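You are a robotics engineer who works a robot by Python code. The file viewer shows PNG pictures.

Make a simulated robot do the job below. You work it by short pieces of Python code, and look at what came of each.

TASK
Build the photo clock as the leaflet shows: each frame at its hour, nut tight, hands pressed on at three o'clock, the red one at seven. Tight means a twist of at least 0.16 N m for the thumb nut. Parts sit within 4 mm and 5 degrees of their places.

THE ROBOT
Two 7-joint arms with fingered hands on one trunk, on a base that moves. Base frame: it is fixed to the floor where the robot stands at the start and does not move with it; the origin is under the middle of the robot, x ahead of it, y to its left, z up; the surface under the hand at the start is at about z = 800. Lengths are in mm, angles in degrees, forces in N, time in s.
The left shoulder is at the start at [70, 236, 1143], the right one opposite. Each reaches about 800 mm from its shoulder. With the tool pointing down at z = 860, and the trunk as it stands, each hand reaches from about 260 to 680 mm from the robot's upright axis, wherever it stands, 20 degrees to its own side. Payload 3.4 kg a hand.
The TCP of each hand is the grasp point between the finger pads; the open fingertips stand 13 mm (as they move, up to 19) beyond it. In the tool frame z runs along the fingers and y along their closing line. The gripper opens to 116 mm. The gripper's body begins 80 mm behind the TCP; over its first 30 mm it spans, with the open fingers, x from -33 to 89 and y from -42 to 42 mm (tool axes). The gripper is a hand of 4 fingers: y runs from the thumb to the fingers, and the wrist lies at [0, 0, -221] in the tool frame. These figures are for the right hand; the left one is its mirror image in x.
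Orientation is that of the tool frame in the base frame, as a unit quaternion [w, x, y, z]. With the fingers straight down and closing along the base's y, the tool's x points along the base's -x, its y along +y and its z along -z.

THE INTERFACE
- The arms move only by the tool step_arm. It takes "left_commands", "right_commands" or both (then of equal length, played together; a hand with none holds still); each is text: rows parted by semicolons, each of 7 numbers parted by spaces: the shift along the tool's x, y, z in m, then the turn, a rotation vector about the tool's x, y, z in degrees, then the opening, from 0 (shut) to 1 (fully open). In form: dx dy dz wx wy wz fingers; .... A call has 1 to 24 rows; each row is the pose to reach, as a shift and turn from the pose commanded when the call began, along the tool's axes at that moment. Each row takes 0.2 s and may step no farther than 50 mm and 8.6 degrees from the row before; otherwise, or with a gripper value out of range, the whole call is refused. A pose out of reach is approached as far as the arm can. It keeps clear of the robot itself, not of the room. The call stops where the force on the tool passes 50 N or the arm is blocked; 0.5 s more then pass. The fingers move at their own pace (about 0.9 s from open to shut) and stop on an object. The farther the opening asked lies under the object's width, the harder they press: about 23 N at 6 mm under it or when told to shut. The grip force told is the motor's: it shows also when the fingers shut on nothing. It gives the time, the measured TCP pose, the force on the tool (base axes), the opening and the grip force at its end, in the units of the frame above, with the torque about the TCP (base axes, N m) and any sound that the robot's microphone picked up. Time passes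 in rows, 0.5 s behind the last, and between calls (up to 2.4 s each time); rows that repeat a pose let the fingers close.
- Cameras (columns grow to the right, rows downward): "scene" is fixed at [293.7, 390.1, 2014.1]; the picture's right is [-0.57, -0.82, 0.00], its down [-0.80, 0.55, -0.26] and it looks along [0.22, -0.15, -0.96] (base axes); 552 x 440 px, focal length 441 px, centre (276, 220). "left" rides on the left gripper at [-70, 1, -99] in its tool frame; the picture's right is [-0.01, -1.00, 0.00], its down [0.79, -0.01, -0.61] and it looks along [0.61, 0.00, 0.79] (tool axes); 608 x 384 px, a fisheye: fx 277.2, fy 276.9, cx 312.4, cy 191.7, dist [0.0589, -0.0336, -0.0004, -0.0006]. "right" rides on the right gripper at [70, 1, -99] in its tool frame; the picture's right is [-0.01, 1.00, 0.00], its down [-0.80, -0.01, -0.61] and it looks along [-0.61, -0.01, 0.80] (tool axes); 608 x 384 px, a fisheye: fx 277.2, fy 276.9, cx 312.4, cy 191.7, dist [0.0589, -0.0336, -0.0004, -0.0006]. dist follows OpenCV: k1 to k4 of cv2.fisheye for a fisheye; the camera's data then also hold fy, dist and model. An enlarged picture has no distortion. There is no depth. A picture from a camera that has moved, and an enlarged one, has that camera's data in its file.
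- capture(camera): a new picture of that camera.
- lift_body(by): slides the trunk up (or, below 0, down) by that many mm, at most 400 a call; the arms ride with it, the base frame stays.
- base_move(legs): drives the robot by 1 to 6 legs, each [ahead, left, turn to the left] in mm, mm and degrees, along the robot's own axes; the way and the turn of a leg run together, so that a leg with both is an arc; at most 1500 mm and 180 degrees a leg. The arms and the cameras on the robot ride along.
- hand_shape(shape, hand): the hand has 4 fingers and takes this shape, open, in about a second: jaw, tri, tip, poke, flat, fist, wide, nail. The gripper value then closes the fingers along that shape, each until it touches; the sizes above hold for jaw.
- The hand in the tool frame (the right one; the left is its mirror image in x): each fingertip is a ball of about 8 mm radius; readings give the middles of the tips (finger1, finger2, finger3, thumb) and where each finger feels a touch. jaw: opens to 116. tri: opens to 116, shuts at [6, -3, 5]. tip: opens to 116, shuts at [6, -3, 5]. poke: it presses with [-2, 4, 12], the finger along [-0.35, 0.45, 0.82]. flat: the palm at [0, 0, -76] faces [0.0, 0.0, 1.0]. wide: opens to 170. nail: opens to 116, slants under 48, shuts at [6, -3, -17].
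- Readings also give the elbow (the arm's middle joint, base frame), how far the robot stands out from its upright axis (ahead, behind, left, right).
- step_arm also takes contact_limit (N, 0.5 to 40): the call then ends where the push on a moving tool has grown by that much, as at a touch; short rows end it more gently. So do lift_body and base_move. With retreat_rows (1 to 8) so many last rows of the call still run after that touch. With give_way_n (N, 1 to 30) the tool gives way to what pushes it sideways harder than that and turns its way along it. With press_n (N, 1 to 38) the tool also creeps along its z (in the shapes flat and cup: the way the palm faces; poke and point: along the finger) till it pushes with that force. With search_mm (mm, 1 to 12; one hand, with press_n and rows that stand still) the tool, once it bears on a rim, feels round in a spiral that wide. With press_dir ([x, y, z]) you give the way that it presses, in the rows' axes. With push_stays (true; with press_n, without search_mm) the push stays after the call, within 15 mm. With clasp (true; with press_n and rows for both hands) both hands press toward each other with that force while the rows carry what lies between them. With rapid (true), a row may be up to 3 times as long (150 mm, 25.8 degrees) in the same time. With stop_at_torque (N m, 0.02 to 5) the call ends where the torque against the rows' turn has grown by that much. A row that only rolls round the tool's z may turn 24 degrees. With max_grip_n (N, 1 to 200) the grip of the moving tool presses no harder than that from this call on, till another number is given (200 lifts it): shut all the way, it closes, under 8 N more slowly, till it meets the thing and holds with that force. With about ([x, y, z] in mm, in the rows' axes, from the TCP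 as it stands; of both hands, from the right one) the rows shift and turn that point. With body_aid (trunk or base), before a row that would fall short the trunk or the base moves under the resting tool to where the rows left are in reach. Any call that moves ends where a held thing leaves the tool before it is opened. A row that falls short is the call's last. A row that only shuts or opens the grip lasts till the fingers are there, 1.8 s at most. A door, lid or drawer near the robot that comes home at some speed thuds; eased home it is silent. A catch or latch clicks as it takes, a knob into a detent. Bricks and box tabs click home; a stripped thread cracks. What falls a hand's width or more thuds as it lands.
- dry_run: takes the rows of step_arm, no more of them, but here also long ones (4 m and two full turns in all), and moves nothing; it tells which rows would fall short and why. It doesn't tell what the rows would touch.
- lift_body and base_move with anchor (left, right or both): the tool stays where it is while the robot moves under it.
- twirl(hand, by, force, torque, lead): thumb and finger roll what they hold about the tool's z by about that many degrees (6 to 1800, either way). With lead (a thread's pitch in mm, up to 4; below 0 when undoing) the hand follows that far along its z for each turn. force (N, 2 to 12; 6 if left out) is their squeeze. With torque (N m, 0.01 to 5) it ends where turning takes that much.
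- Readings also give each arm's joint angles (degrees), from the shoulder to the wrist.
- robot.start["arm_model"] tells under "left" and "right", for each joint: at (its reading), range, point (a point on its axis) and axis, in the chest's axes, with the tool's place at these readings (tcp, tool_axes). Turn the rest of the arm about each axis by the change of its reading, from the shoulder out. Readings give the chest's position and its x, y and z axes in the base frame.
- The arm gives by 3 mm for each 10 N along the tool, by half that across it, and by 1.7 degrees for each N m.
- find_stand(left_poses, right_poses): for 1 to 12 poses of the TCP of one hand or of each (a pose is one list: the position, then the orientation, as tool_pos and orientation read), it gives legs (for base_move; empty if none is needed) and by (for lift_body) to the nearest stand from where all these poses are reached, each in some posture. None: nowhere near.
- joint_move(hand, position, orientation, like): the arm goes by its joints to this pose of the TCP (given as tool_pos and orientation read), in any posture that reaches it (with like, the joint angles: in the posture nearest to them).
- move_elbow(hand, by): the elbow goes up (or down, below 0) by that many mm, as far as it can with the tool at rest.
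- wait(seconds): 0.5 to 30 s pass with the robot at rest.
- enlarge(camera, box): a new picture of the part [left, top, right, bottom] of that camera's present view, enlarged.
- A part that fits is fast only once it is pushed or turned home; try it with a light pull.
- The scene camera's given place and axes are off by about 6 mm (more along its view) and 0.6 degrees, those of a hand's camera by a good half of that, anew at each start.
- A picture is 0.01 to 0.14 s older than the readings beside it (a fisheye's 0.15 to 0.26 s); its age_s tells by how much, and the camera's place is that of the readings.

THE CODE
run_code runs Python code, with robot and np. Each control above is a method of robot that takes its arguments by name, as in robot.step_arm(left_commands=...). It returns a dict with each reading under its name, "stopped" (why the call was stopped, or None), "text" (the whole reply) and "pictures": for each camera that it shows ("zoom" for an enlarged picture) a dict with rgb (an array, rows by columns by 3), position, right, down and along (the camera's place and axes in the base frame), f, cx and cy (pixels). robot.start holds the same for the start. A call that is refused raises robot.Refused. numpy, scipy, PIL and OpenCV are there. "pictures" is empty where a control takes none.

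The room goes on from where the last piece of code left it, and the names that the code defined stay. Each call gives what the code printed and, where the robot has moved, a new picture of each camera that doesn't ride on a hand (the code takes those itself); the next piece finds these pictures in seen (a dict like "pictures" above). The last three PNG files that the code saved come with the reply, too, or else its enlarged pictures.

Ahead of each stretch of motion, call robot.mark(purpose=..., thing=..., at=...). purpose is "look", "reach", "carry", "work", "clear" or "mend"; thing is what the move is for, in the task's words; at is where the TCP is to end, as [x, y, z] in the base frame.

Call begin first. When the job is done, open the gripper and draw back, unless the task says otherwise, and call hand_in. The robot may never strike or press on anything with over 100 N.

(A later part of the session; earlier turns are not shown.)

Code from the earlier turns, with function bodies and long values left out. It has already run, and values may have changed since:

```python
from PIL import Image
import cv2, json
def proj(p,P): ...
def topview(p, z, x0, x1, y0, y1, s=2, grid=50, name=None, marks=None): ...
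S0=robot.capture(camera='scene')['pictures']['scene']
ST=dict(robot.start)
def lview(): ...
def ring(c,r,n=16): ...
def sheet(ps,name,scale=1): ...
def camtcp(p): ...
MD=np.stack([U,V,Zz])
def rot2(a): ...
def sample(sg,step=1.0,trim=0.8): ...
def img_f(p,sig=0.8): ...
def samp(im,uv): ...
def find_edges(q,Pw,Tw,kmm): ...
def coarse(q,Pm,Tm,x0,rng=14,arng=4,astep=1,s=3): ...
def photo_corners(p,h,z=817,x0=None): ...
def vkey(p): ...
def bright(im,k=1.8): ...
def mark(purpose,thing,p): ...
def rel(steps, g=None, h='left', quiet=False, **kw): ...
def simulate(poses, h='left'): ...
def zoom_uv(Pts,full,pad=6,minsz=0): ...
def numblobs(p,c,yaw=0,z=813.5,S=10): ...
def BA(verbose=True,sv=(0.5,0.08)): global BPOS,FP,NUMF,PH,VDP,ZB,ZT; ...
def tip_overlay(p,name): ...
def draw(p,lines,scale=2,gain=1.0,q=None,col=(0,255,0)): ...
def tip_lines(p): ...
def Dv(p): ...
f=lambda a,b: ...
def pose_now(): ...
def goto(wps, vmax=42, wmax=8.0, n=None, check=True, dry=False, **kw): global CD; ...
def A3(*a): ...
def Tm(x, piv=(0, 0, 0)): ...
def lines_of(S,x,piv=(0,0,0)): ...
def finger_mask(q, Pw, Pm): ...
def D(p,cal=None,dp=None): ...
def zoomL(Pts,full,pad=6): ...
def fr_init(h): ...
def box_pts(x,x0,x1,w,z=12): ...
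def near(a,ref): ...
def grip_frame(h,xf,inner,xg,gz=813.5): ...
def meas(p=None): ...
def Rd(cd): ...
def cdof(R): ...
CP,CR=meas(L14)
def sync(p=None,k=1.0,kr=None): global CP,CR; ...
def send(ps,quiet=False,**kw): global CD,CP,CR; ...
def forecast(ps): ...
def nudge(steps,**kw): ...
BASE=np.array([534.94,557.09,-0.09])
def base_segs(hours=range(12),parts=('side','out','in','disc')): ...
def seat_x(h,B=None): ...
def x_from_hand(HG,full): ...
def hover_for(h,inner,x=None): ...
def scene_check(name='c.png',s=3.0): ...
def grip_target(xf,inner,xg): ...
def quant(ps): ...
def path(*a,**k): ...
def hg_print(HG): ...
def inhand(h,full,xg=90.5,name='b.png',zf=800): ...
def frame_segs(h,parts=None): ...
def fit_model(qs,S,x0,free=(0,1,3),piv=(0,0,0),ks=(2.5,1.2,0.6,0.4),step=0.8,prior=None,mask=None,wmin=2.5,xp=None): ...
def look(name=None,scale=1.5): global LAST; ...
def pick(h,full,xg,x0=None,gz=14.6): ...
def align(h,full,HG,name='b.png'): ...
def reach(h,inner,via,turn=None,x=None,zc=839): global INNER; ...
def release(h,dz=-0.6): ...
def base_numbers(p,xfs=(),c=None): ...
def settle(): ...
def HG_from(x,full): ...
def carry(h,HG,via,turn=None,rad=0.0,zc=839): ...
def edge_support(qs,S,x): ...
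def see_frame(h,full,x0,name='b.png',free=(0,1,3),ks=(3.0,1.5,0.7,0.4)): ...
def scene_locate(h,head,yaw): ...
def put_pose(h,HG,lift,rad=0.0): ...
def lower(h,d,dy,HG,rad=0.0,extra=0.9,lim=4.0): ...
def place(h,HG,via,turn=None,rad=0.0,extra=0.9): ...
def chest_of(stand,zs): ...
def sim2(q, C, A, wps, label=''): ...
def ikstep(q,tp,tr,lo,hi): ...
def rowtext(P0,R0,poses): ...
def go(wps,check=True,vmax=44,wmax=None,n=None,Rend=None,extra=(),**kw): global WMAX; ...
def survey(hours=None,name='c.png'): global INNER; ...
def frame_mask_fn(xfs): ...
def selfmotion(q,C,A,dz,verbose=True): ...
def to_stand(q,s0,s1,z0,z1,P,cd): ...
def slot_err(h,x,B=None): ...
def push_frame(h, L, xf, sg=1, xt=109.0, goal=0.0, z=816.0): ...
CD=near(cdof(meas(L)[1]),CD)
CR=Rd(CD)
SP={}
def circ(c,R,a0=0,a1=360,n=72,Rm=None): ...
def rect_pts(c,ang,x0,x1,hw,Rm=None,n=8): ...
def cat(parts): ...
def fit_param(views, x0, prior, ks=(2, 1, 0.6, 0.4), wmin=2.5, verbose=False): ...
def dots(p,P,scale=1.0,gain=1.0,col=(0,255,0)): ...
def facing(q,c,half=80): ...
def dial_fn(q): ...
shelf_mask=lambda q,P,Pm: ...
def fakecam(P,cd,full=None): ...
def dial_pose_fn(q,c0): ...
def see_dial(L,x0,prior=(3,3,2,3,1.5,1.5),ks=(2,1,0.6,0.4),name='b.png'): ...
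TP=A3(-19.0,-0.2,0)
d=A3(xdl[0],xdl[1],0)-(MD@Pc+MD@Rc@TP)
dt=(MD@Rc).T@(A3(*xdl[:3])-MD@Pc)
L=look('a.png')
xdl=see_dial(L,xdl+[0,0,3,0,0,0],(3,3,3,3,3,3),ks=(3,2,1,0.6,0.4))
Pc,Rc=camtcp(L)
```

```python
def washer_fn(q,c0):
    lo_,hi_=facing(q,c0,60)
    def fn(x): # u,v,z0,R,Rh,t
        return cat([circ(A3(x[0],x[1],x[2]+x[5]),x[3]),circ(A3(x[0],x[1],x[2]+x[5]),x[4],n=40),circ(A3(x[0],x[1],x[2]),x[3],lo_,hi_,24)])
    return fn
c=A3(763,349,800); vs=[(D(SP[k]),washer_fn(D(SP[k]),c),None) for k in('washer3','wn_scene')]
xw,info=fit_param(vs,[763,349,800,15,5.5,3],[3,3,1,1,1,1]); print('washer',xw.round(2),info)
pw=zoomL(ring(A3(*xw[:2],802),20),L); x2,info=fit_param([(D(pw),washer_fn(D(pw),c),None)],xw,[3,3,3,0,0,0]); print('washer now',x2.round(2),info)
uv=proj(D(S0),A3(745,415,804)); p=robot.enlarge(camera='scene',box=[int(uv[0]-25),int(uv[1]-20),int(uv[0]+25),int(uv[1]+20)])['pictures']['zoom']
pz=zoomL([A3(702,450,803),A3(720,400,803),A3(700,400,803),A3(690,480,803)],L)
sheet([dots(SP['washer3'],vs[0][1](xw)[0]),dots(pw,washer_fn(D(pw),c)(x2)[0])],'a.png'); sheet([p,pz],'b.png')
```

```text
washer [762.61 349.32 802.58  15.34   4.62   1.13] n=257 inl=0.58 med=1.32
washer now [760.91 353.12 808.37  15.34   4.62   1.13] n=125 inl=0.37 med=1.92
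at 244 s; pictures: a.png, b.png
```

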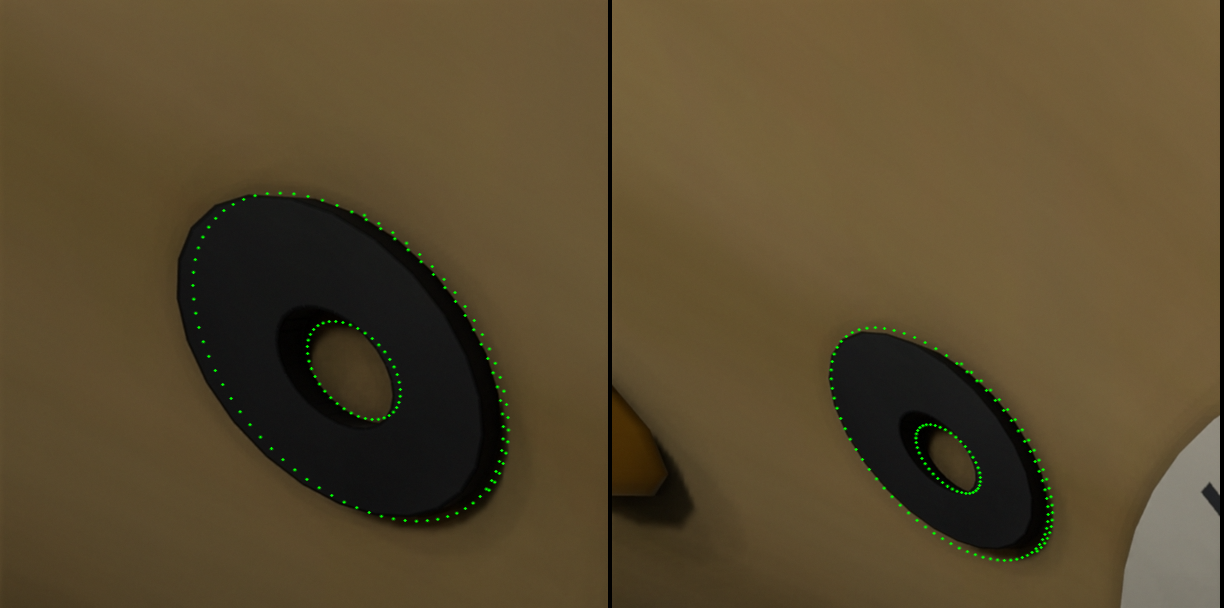

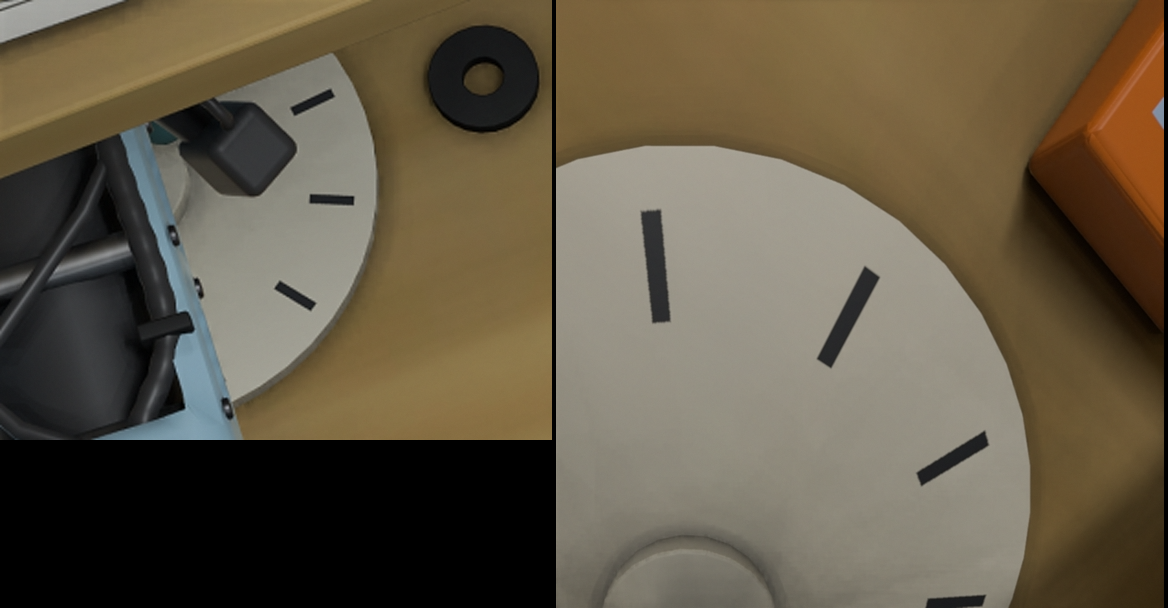

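```python
def dial_state(dz=0,ks=(2,1,0.6,0.4)):
    global xdl,L
    L=look('a.png'); xdl=see_dial(L,xdl+[0,0,dz,0,0,0],(3,3,3,3,3,3),ks=ks); Pc,Rc=camtcp(L); t=(MD@Rc).T@(A3(*xdl[:3])-MD@Pc); print('dial in tool',t.round(2),'tips',ST['left_fingertips']); return t
r=nudge([(0,0,-1.5,0),(0,0,-2.8,0),(0,0,-2.8,0)],quiet=True)
r=nudge([(0,0,0,0,0.0)]*3,max_grip_n=15); dial_state(-1)
```

```text
t=245.2 stop=None uvz=[785.1  459.75 802.2 ] cd=-150.08 tilt=nan w=15.1 gf=15.4 F=[0.4, 0.2, 4.9] T=[0.0, 0.09, -0.08]
   q [54.2, 73.5, -41.8, 55.3, 74.5, -95.5, -55.4] elbow [ 480.  456. 1004.] chest z 1040.8
   | left_mean force: [0.17, 0.83, 5.38]
   | left_touch: [[-14.1, 16.7, -10.5], -, -, [-21.7, -17.2, -10.8]]
   | left joints allow a turn about the tool's z of: [110.0, -230.0]
   cmd [784.72 459.31 799.79] -149.94
look: tcp [784.22 459.22 801.65] cd -150.12 | off from commanded [-0.51 -0.1   1.87] [-0.01  0.03 -0.18]
dial [767.67 449.61 799.64   5.02   0.06  -0.06] n=464 inl=0.91 med=0.51
dial in tool [-18.68   0.09   1.8 ] tips [[-18.8, 19.5, -18.4], [19.0, 5.1, -19.1], [18.9, -4.5, -18.8], [-18.7, -19.5, -18.3]]
at 245 s; pictures: scene, a.png, b.png
```

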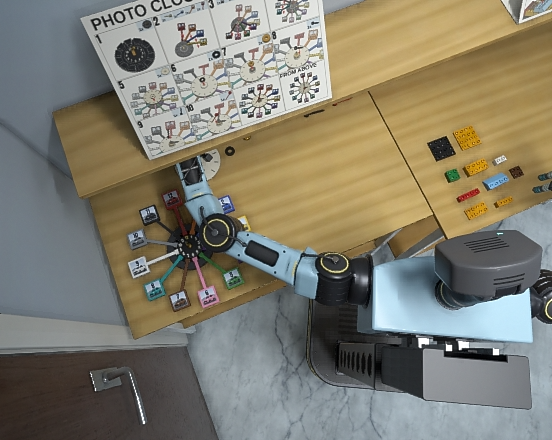

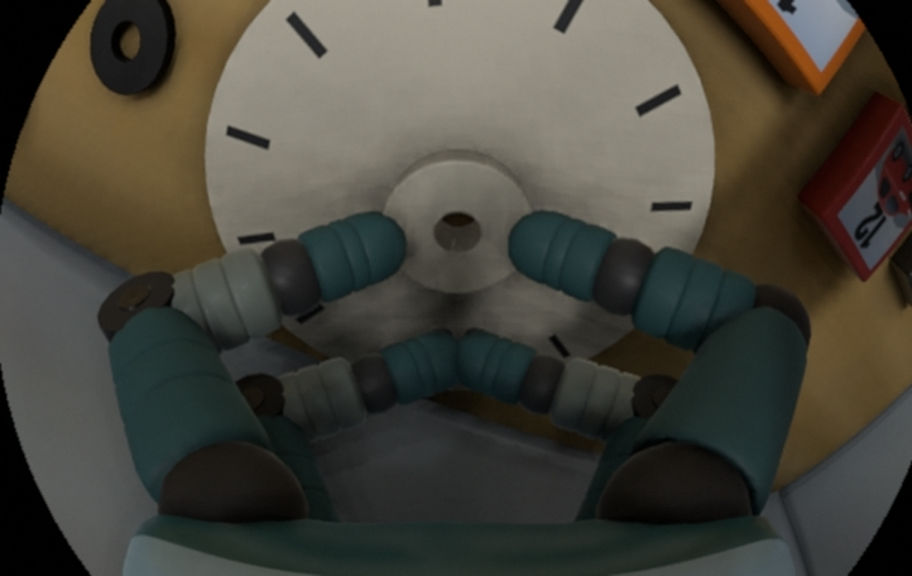

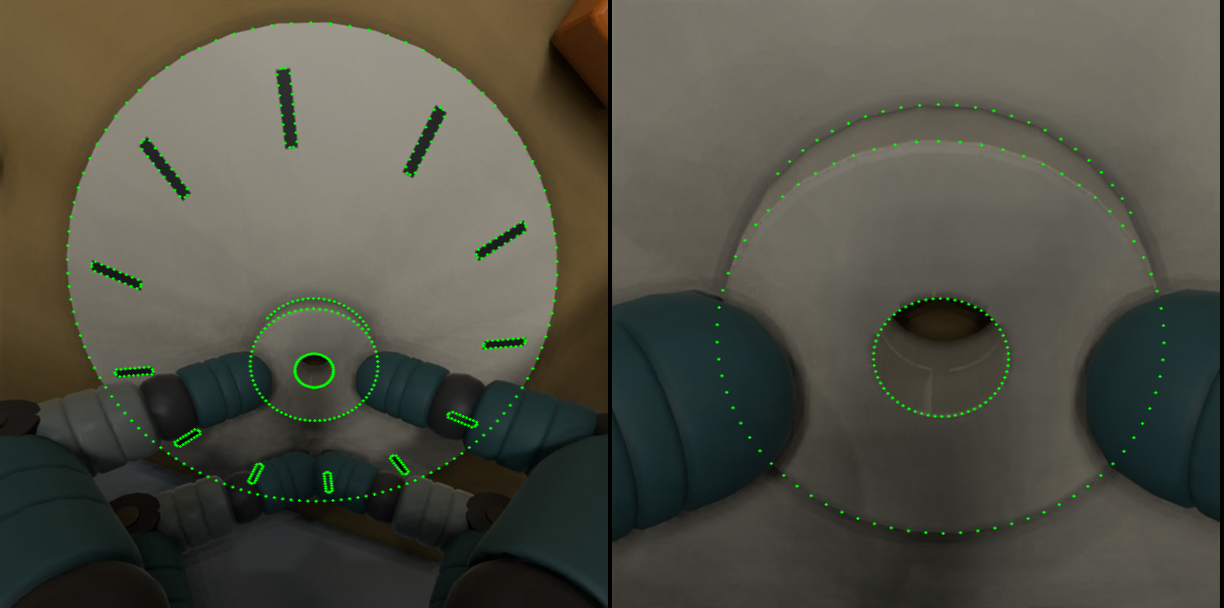

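```python
r=nudge([(0,0,2,0),(0,0,4.5,0),(0,0,8,0),(0,0,12,0),(0,0,14,0),(0,0,14,0)]); dial_state(11,ks=(3,2,1,0.6,0.4))
```

```text
t=246.7 stop=None uvz=[787.03 458.31 813.  ] cd=-149.97 tilt=0.11 w=15.0 gf=15.0 F=[-1.0, 0.4, -0.5] T=[0.02, -0.04, 0.01]
   q [55.9, 73.5, -41.4, 55.5, 73.6, -97.2, -55.3] elbow [ 478.  456. 1001.] chest z 1040.9
   | left_touch: [[-13.7, 17.0, -10.1], -, -, [-20.0, -17.9, -10.5]]
   | left joints allow a turn about the tool's z of: [110.0, -230.0]
   cmd [784.72 459.31 813.79] -149.94
look: tcp [786.27 459.64 812.84] cd -149.95 | off from commanded [ 1.55  0.33 -0.95] [-0.06 -0.02 -0.01]
dial [769.81 450.77 810.96   5.66   0.02  -0.09] n=466 inl=0.91 med=0.52
dial in tool [-18.69   0.08   1.81] tips [[-18.8, 19.5, -18.4], [19.0, 5.1, -19.1], [18.9, -4.5, -18.8], [-18.7, -19.5, -18.3]]
at 247 s; pictures: scene, a.png, b.png
```

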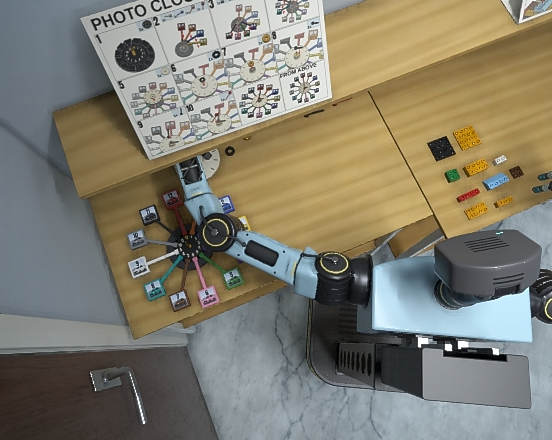

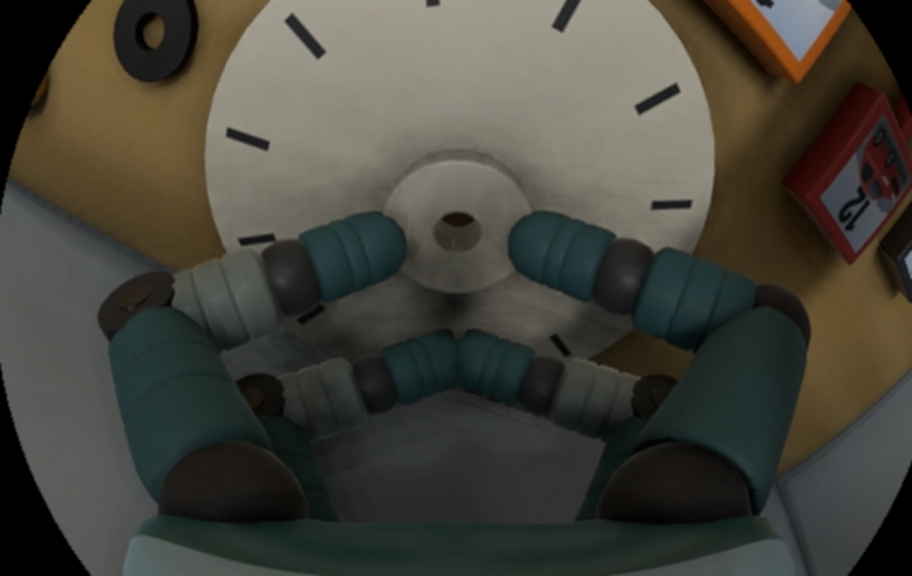

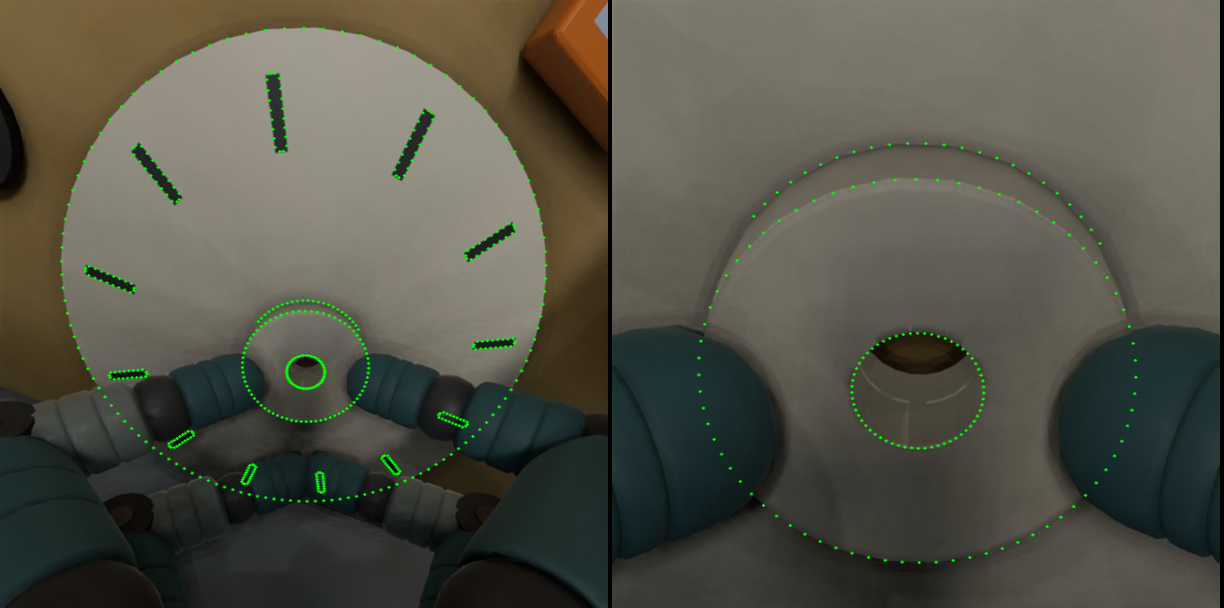

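```python
sync(L,1.0,0.0)
mark('carry','dial',(552.0,564.6,816))
r=go([(778,457,828,-150,0),(700,438,838,-152,0),(605,425,845,-154,0),(572,428,874,-155.5,0)],vmax=32); settle()
Pc,Rc=meas(); xdl[:3]=Pc+Rc@A3(-18.7,0.1,1.8); xdl[3]+=-5.5
dial_state(0,ks=(3,2,1,0.6,0.4))
psp=zoomL([A3(BASE[0]+a,BASE[1]+b,z) for a in(-8,8) for b in(-8,8) for z in(814,870)],L)
Image.fromarray(draw(psp,[ring(A3(BASE[0],BASE[1],z),r_,24) for z,r_ in((814,5),(842,5),(852,3.75),(861,2.75),(867,1.5))],1.5,1.5)).save('c.png')
```

```text
forecast: rows 12 shelf clearance 18 at [ 643.  441. 1065.] max v 586 q7 -54..-39 end q [ 51. 130. -58. 121. 111. -78. -42.] elbow [ 287.  523. 1149.] err 0.0
t=249.5 stop=None uvz=[571.66 426.94 874.1 ] cd=-155.53 tilt=0.16 w=14.2 gf=14.8 F=[-1.1, 0.0, -0.4] T=[0.0, -0.04, 0.04]
   q [51.5, 129.7, -58.5, 121.4, 110.4, -78.0, -41.5] elbow [ 286.  523. 1149.] chest z 1040.8
   | left_touch: [[-16.3, 15.8, -10.1], -, -, [-19.9, -17.1, -8.6]]
   | left joints allow a turn about the tool's z of: [130.0, -230.0]
   cmd [572. 428. 874.] -155.5
look: tcp [571.37 427.2  874.07] cd -155.41 | off from commanded [-0.63 -0.8   0.07] [-0.02  0.08  0.09]
dial [554.46 419.7  871.78   1.39  -0.78  -1.95] n=473 inl=0.92 med=0.53
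dial in tool [-18.39  -0.09   2.33] tips [[-18.5, 18.6, -18.3], [19.0, 5.1, -19.1], [18.9, -4.5, -18.8], [-19.1, -18.8, -17.7]]
at 250 s; pictures: scene, a.png, b.png, c.png
```

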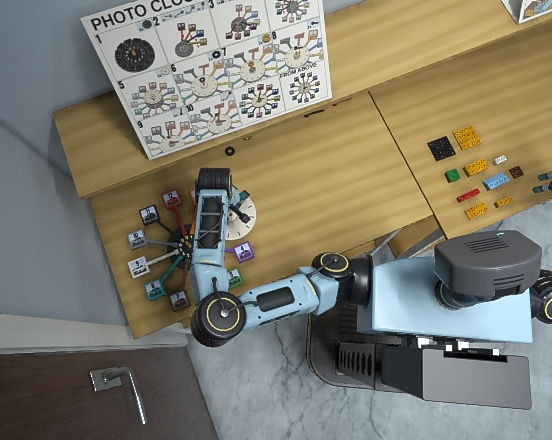

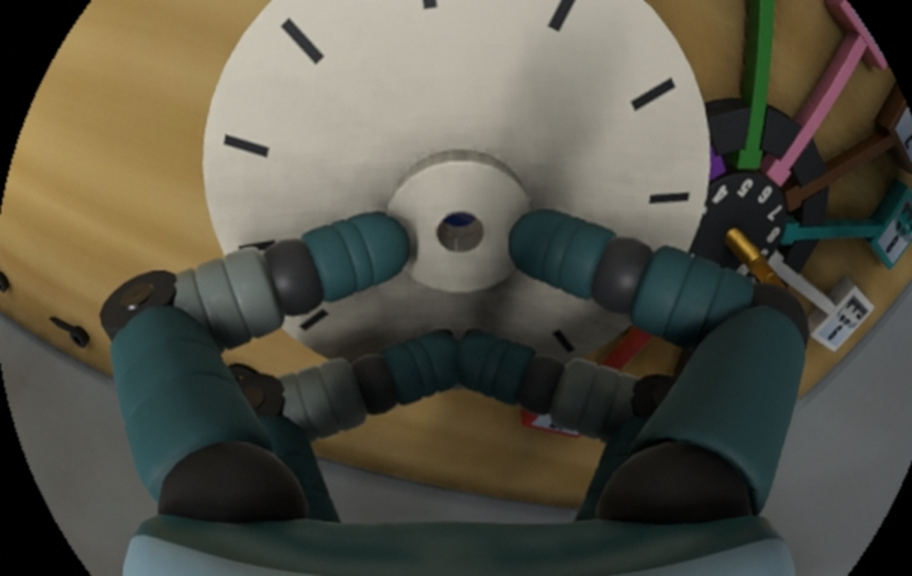

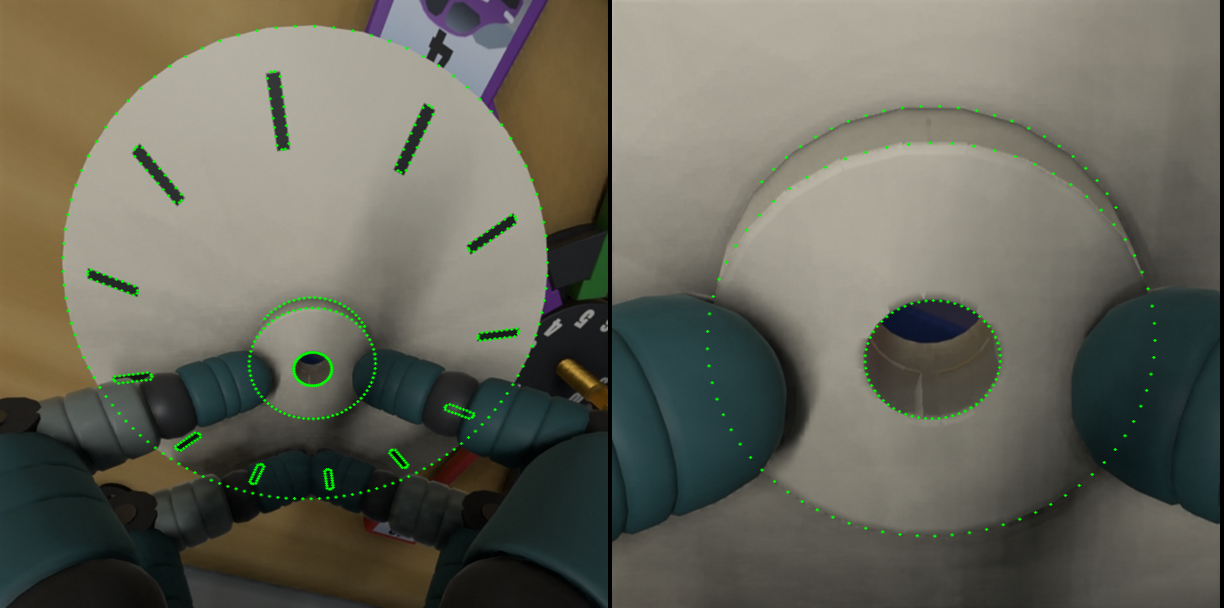

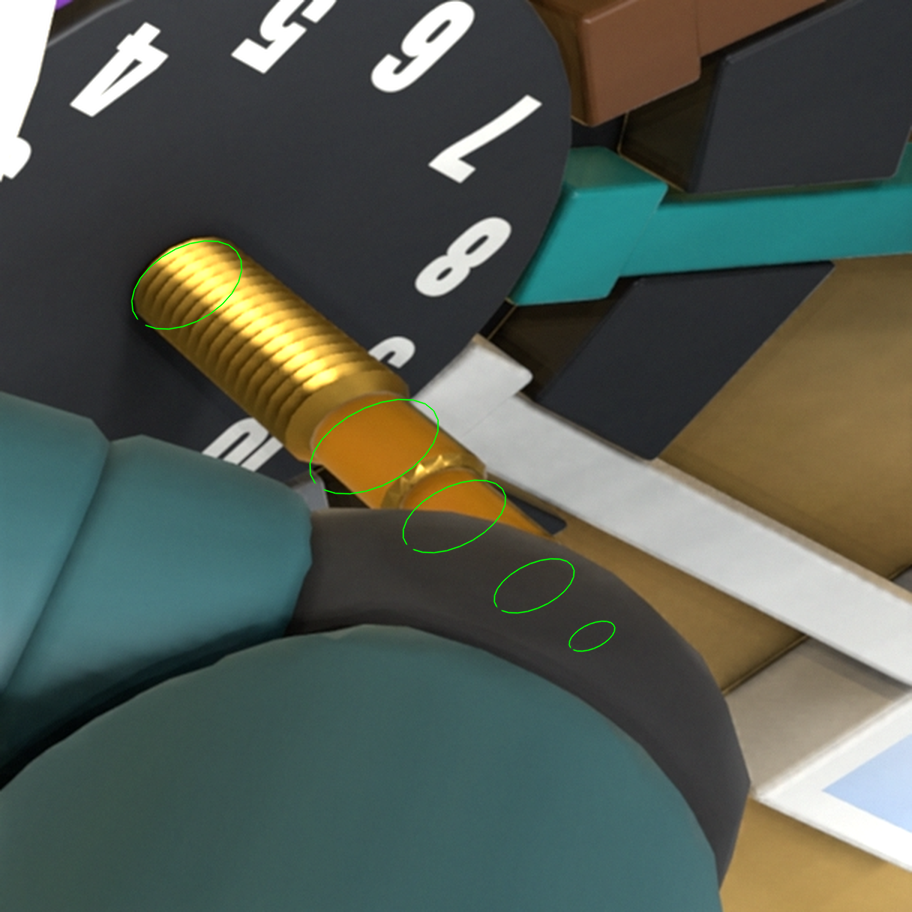

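```python
sync(L,0.7,0.3); Pc,Rc=camtcp(L); Pt=MD@Pc; Rm,t=Tm(xdl); hole=Rm@A3(0,0,4)+t
dy=-1.8; SPN=A3(534.8,556.9,0)
Tn=SPN+rot2(dy)@(Pt-hole); d=Tn-Pt; T=CP+d; zb=CP[2]-xdl[2]; print(T,zb)
r=go([(CP[0]-8,CP[1]+45,878,CD+dy/3,0),(T[0],T[1]-6,877,CD+dy,0),(T[0],T[1],872,CD+dy,0),(T[0],T[1],854+zb,CD+dy,0)],vmax=32)
xdl[:3]=[SPN[0],SPN[1],854]; xdl[3]+=dy
dial_state(0,ks=(3,2,1,0.6,0.4))
```

```text
[552.18513071 563.97095417  -1.73568726] 2.2616277491137
forecast: rows 9 shelf clearance 37 at [ 569.  442. 1097.] max v 600 q7 -70..-45 end q [ 57. 135. -75. 104. 110. -76. -69.] elbow [ 256.  526. 1140.] err 0.0
t=251.9 stop=None uvz=[551.26 564.33 856.3 ] cd=-157.48 tilt=0.26 w=14.2 gf=15.4 F=[-0.4, -0.2, -0.6] T=[0.04, 0.03, -0.01]
   q [57.3, 134.8, -74.7, 104.3, 110.2, -76.1, -69.5] elbow [ 253.  525. 1142.] chest z 1040.8
   | left_touch: [[-17.3, 16.4, -10.0], -, -, [-18.9, -17.2, -8.9]]
   | left joints allow a turn about the tool's z of: [100.0, -260.0]
   cmd [552.19 563.97 856.26] -157.3
look: tcp [552.7  563.82 855.97] cd -157.43 | off from commanded [ 0.51 -0.15 -0.3 ] [-0.14 -0.13 -0.13]
dial [536.37 556.62 853.42  -0.47  -0.86  -2.22] n=474 inl=0.93 med=0.45
dial in tool [-18.33  -0.07   2.38] tips [[-18.5, 18.6, -18.3], [19.0, 5.1, -19.1], [18.9, -4.5, -18.8], [-19.1, -18.8, -17.7]]
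at 252 s; pictures: scene, a.png, b.png
```

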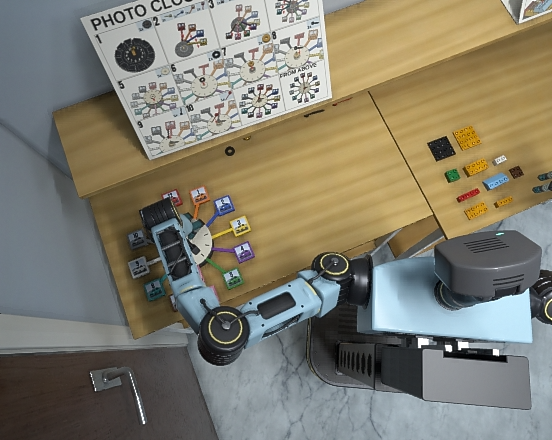

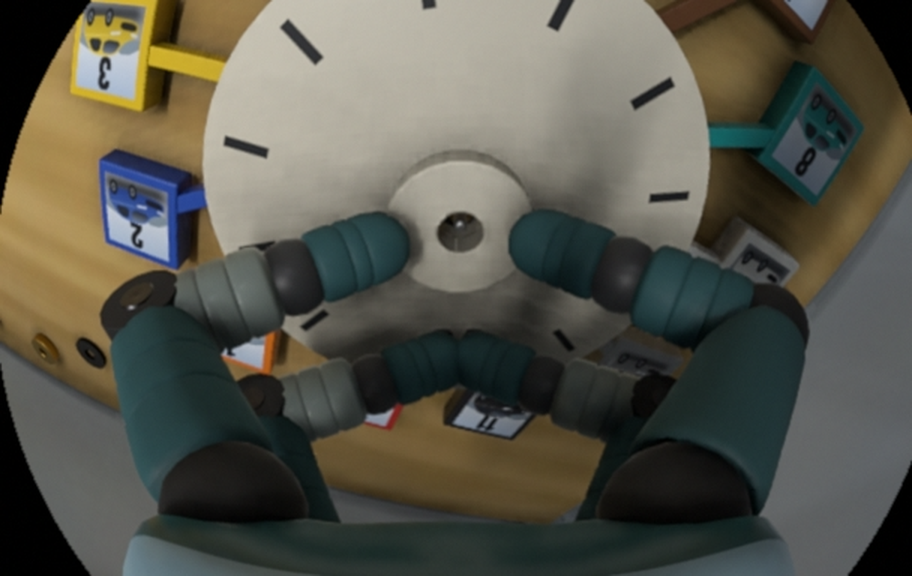

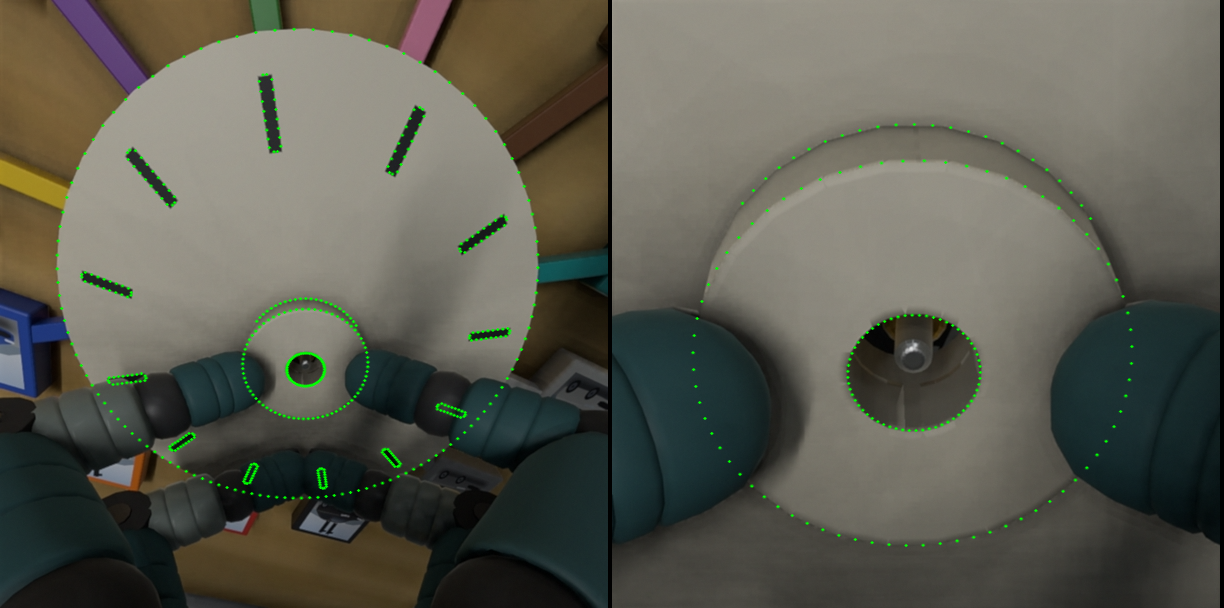

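```python
dx=-0.6*(CR@A3(1,0,0)); H=853.7-814+0.3
zs=list(np.linspace(0,H-1.2,10)[1:])+[H-0.3,H]
r=nudge([(dx[0],dx[1],-z,0.4) for z in zs],contact_limit=3)
Pc,Rc=meas(); xdl[:3]=Pc+Rc@A3(-18.3,0,2.3)
dial_state(0,ks=(3,2,1,0.6,0.4))
```

```text
t=254.4 stop=None uvz=[551.63 563.49 816.7 ] cd=-156.91 tilt=0.11 w=14.2 gf=14.4 F=[-0.4, 0.6, -0.4] T=[0.02, 0.02, -0.01]
   q [57.5, 132.6, -80.6, 104.8, 107.9, -70.2, -68.3] elbow [ 260.  528. 1133.] chest z 1040.8
   | left_touch: [[-18.8, 16.4, -10.1], -, -, [-19.4, -17.2, -8.7]]
   | left joints allow a turn about the tool's z of: [100.0, -270.0]
   cmd [551.63 563.74 816.26] -156.9
look: tcp [551.37 563.28 817.03] cd -156.9 | off from commanded [-0.26 -0.46  0.77] [-0.11 -0.05  0.  ]
dial [534.35 556.   814.8    0.12  -0.45  -1.58] n=449 inl=0.90 med=0.52
dial in tool [-18.37  -0.03   2.37] tips [[-19.3, 18.1, -17.6], [19.0, 5.1, -19.1], [18.9, -4.5, -18.8], [-19.1, -18.8, -17.7]]
at 254 s; pictures: scene, a.png, b.png
```

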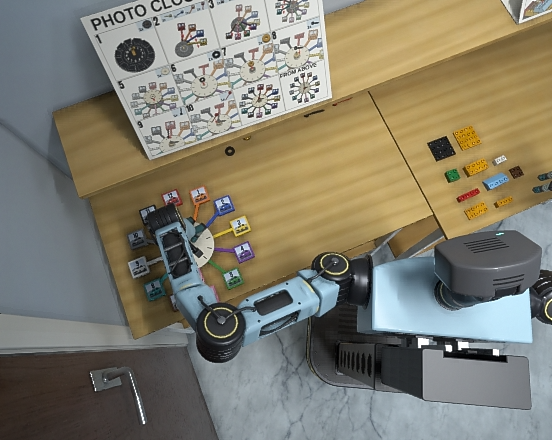

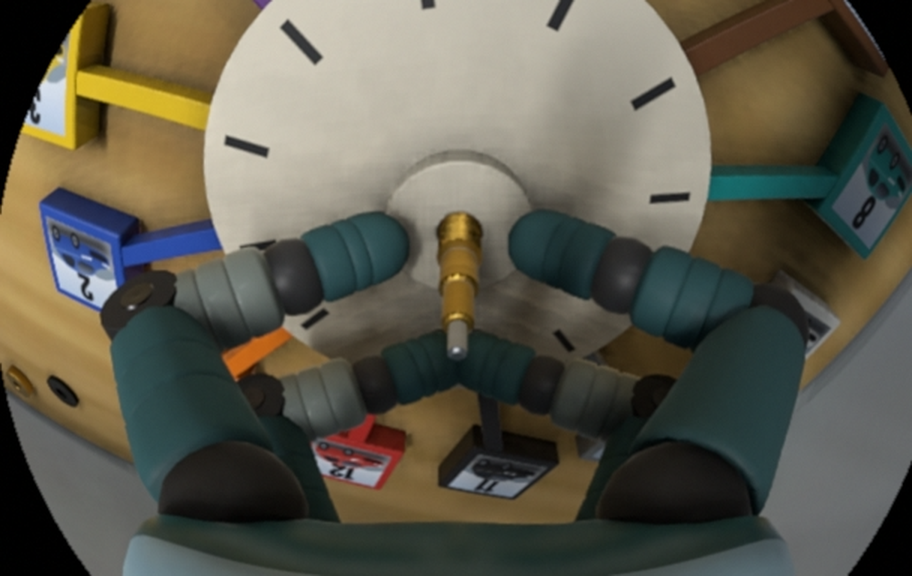

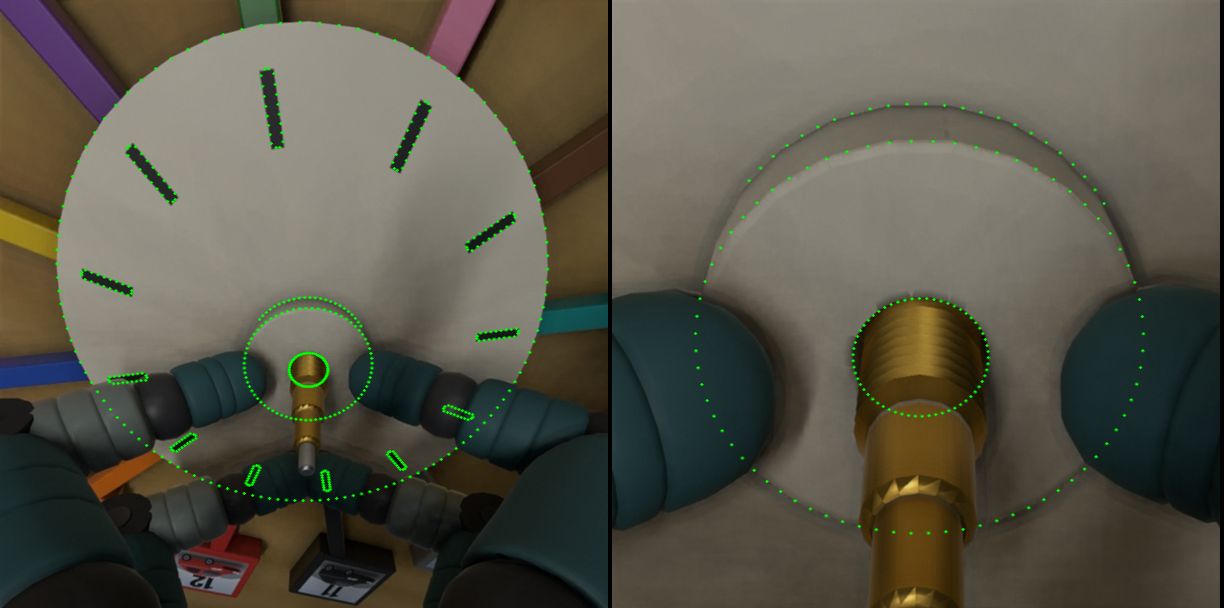

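```python
r=nudge([(0,0,-0.9,0),(0,0,-1.7,0),(0,0,-1.7,0)]); dial_state(-1)
c=A3(xdl[0],xdl[1],0); psp2=zoomL([c+A3(a,b,z) for a in(-8,8) for b in(-8,8) for z in(826,870)],L)
im=draw(psp2,[],1.5,1.4); q=D(psp2)
for z in range(828,872,4):
    a=proj(q,c+A3(0,0,z))*1.5; cv2.line(im,(int(a[0])+110,int(a[1])),(int(a[0])+150,int(a[1])),(0,255,0),1); cv2.putText(im,str(z),(int(a[0])+155,int(a[1])+4),0,0.45,(0,255,0),1)
Image.fromarray(im).save('c.png')
def gam(p,g=0.5): return (255*(np.clip(p['rgb'],0,255)/255.)**g).astype(np.uint8)
sheet([gam(SP['washer3']),gam(SP['wn_scene'],0.6)],'a.png')
```

```text
t=255.1 stop=None uvz=[550.73 563.92 817.4 ] cd=-156.91 tilt=0.11 w=14.3 gf=15.3 F=[1.7, 0.6, 1.8] T=[0.04, 0.04, 0.0]
   q [57.5, 132.6, -80.8, 104.9, 107.8, -70.0, -68.3] elbow [ 260.  528. 1133.] chest z 1040.9
   | left_touch: [[-18.8, 16.9, -10.4], -, -, [-19.6, -16.9, -9.9]]
   | left joints allow a turn about the tool's z of: [100.0, -270.0]
   cmd [551.63 563.74 814.56] -156.9
look: tcp [550.89 562.89 816.64] cd -156.89 | off from commanded [-0.75 -0.85  2.08] [-0.1  -0.06  0.01]
dial [534.1  555.18 813.91   0.17  -0.04  -0.18] n=455 inl=0.88 med=0.54
dial in tool [-18.35   0.05   2.39] tips [[-19.2, 18.8, -18.0], [19.0, 5.1, -19.1], [18.9, -4.5, -18.8], [-19.1, -18.8, -17.7]]
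at 255 s; pictures: scene, b.png, c.png, a.png
```

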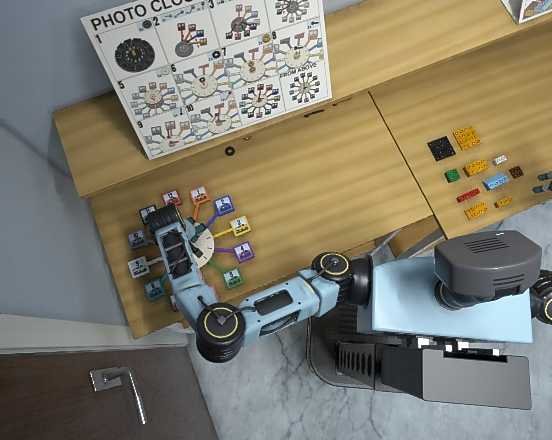

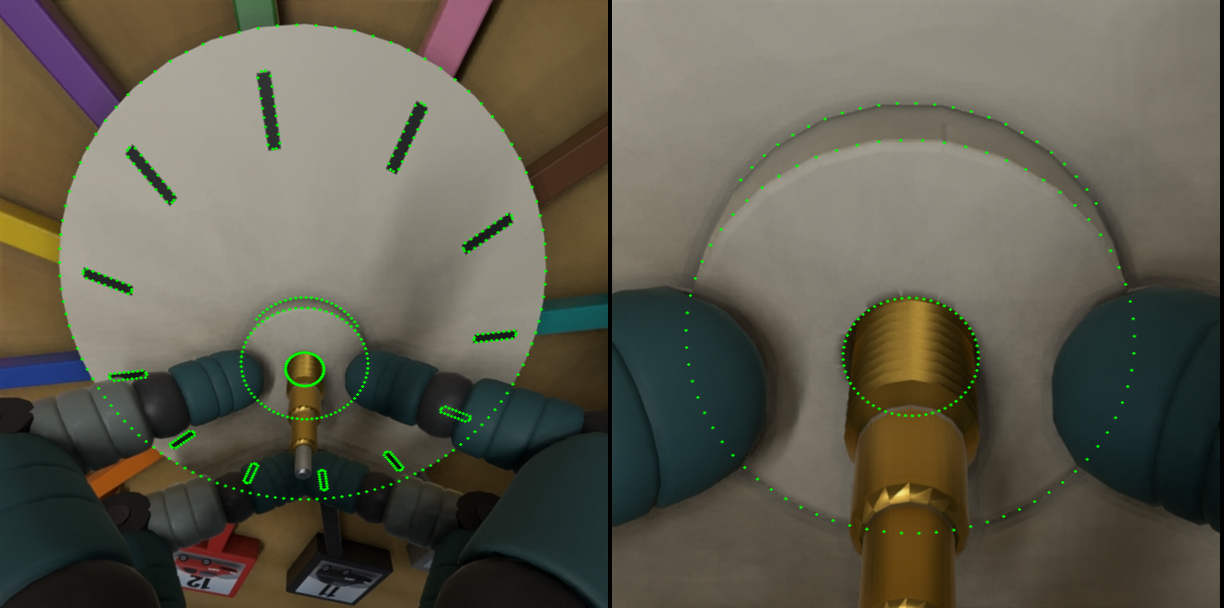

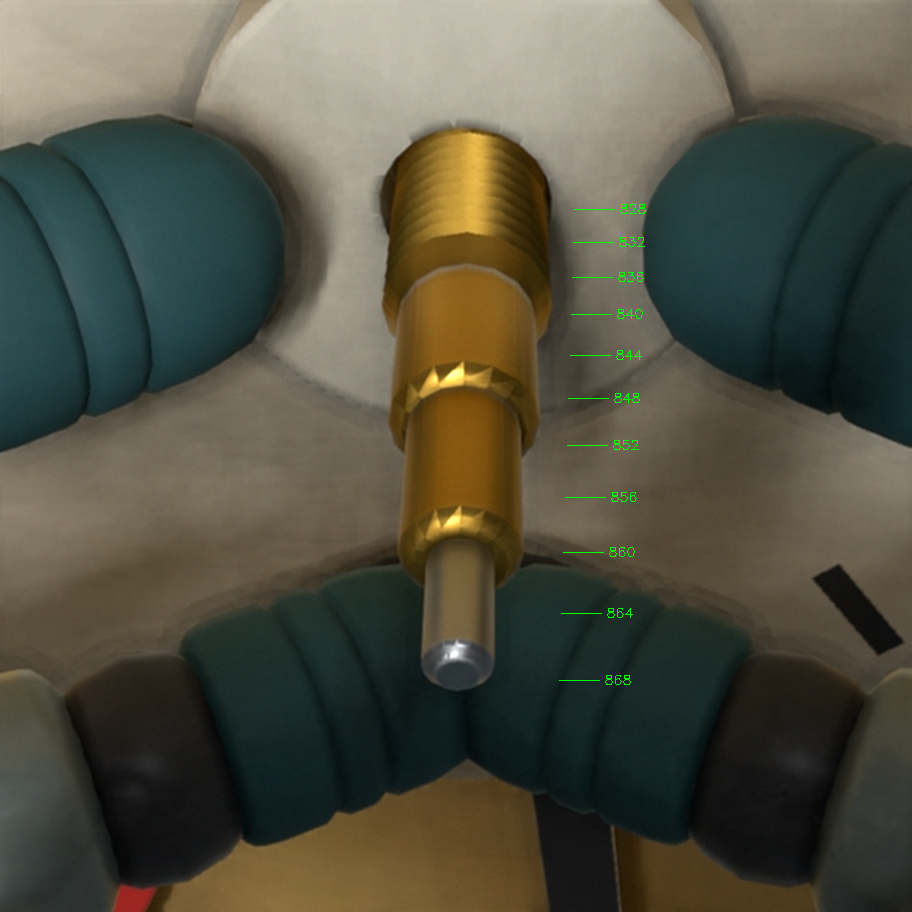

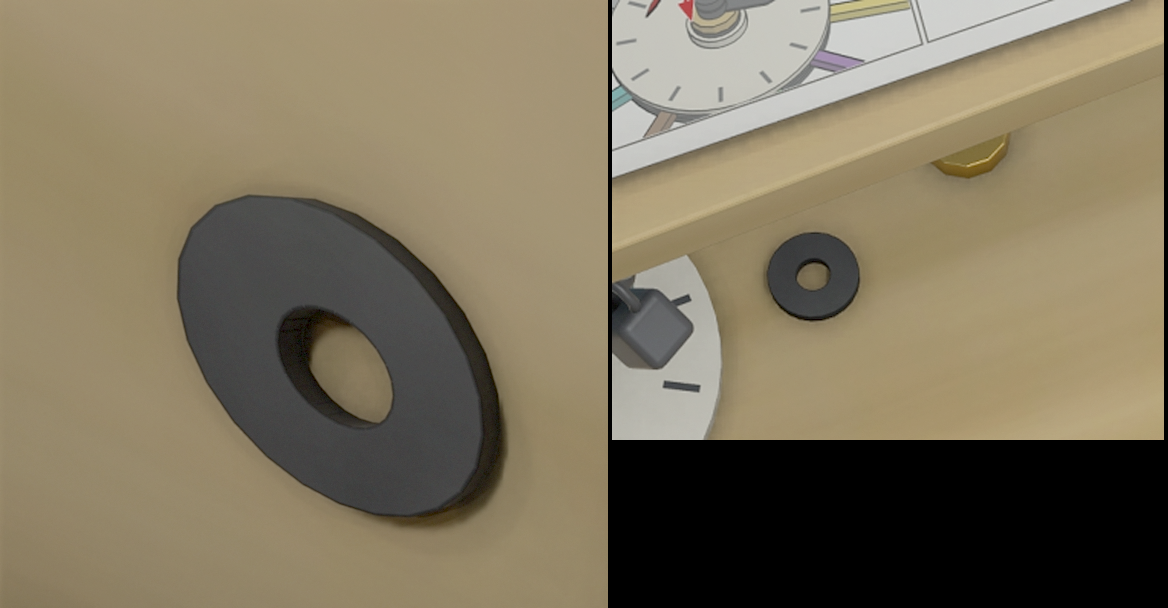

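```python
DIAL_ON=True
def ring_fn(q,c0,R,Rh,t,hole_bottom=True,top_near=False):
    a=np.degrees(np.arctan2(q['position'][1]-c0[1],q['position'][0]-c0[0]))
    def fn(x): # u,v,z0,yaw,pitch,roll,dR,dRh,dt
        Rm,tt=Tm(x[:6]); Rn=Rm@rot2(-x[3]); c=lambda z:Rm@A3(0,0,z)+tt; r=R+x[6]; rh=Rh+x[7]; T=t+x[8]
        parts=[circ(c(T),r,a+100,a+260,60,Rn),circ(c(0),r,a-60,a+60,45,Rn),circ(c(T),rh,a-60,a+60,20,Rn)]
        if hole_bottom: parts.append(circ(c(0),rh,a+140,a+220,14,Rn))
        else: parts.append(circ(c(T),rh,a+100,a+260,24,Rn))
        if top_near: parts.append(circ(c(T),r,a-70,a+70,45,Rn))
        return cat(parts)
    return fn
c=A3(763,349,800); vs=[(D(SP[k]),ring_fn(D(SP[k]),c,15,5.5,4),None) for k in('washer3','wn_scene')]+[(D(pw),ring_fn(D(pw),c,15,5.5,4),None)]
xw,info=fit_param(vs,[762.5,349,800,0,0,0,0,0,0],[3,3,1,0,0,0,1,1,1]); print('washer',xw.round(2),info)
sheet([dots(SP['washer3'],vs[0][1](xw)[0],gain=1.8),dots(SP['wn_scene'],vs[1][1](xw)[0],gain=1.4)],'a.png')
a=topview(D(SP['nut3']),808,765,815,258,308,10,10); b=topview(D(SP['wn_scene']),808,765,815,258,308,10,10); sheet([a,b],'b.png')
```

```text
washer [762.08 349.26 802.92   0.     0.     0.    -0.27  -0.12  -0.41] n=413 inl=0.70 med=0.91
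at 255 s; pictures: a.png, b.png
```

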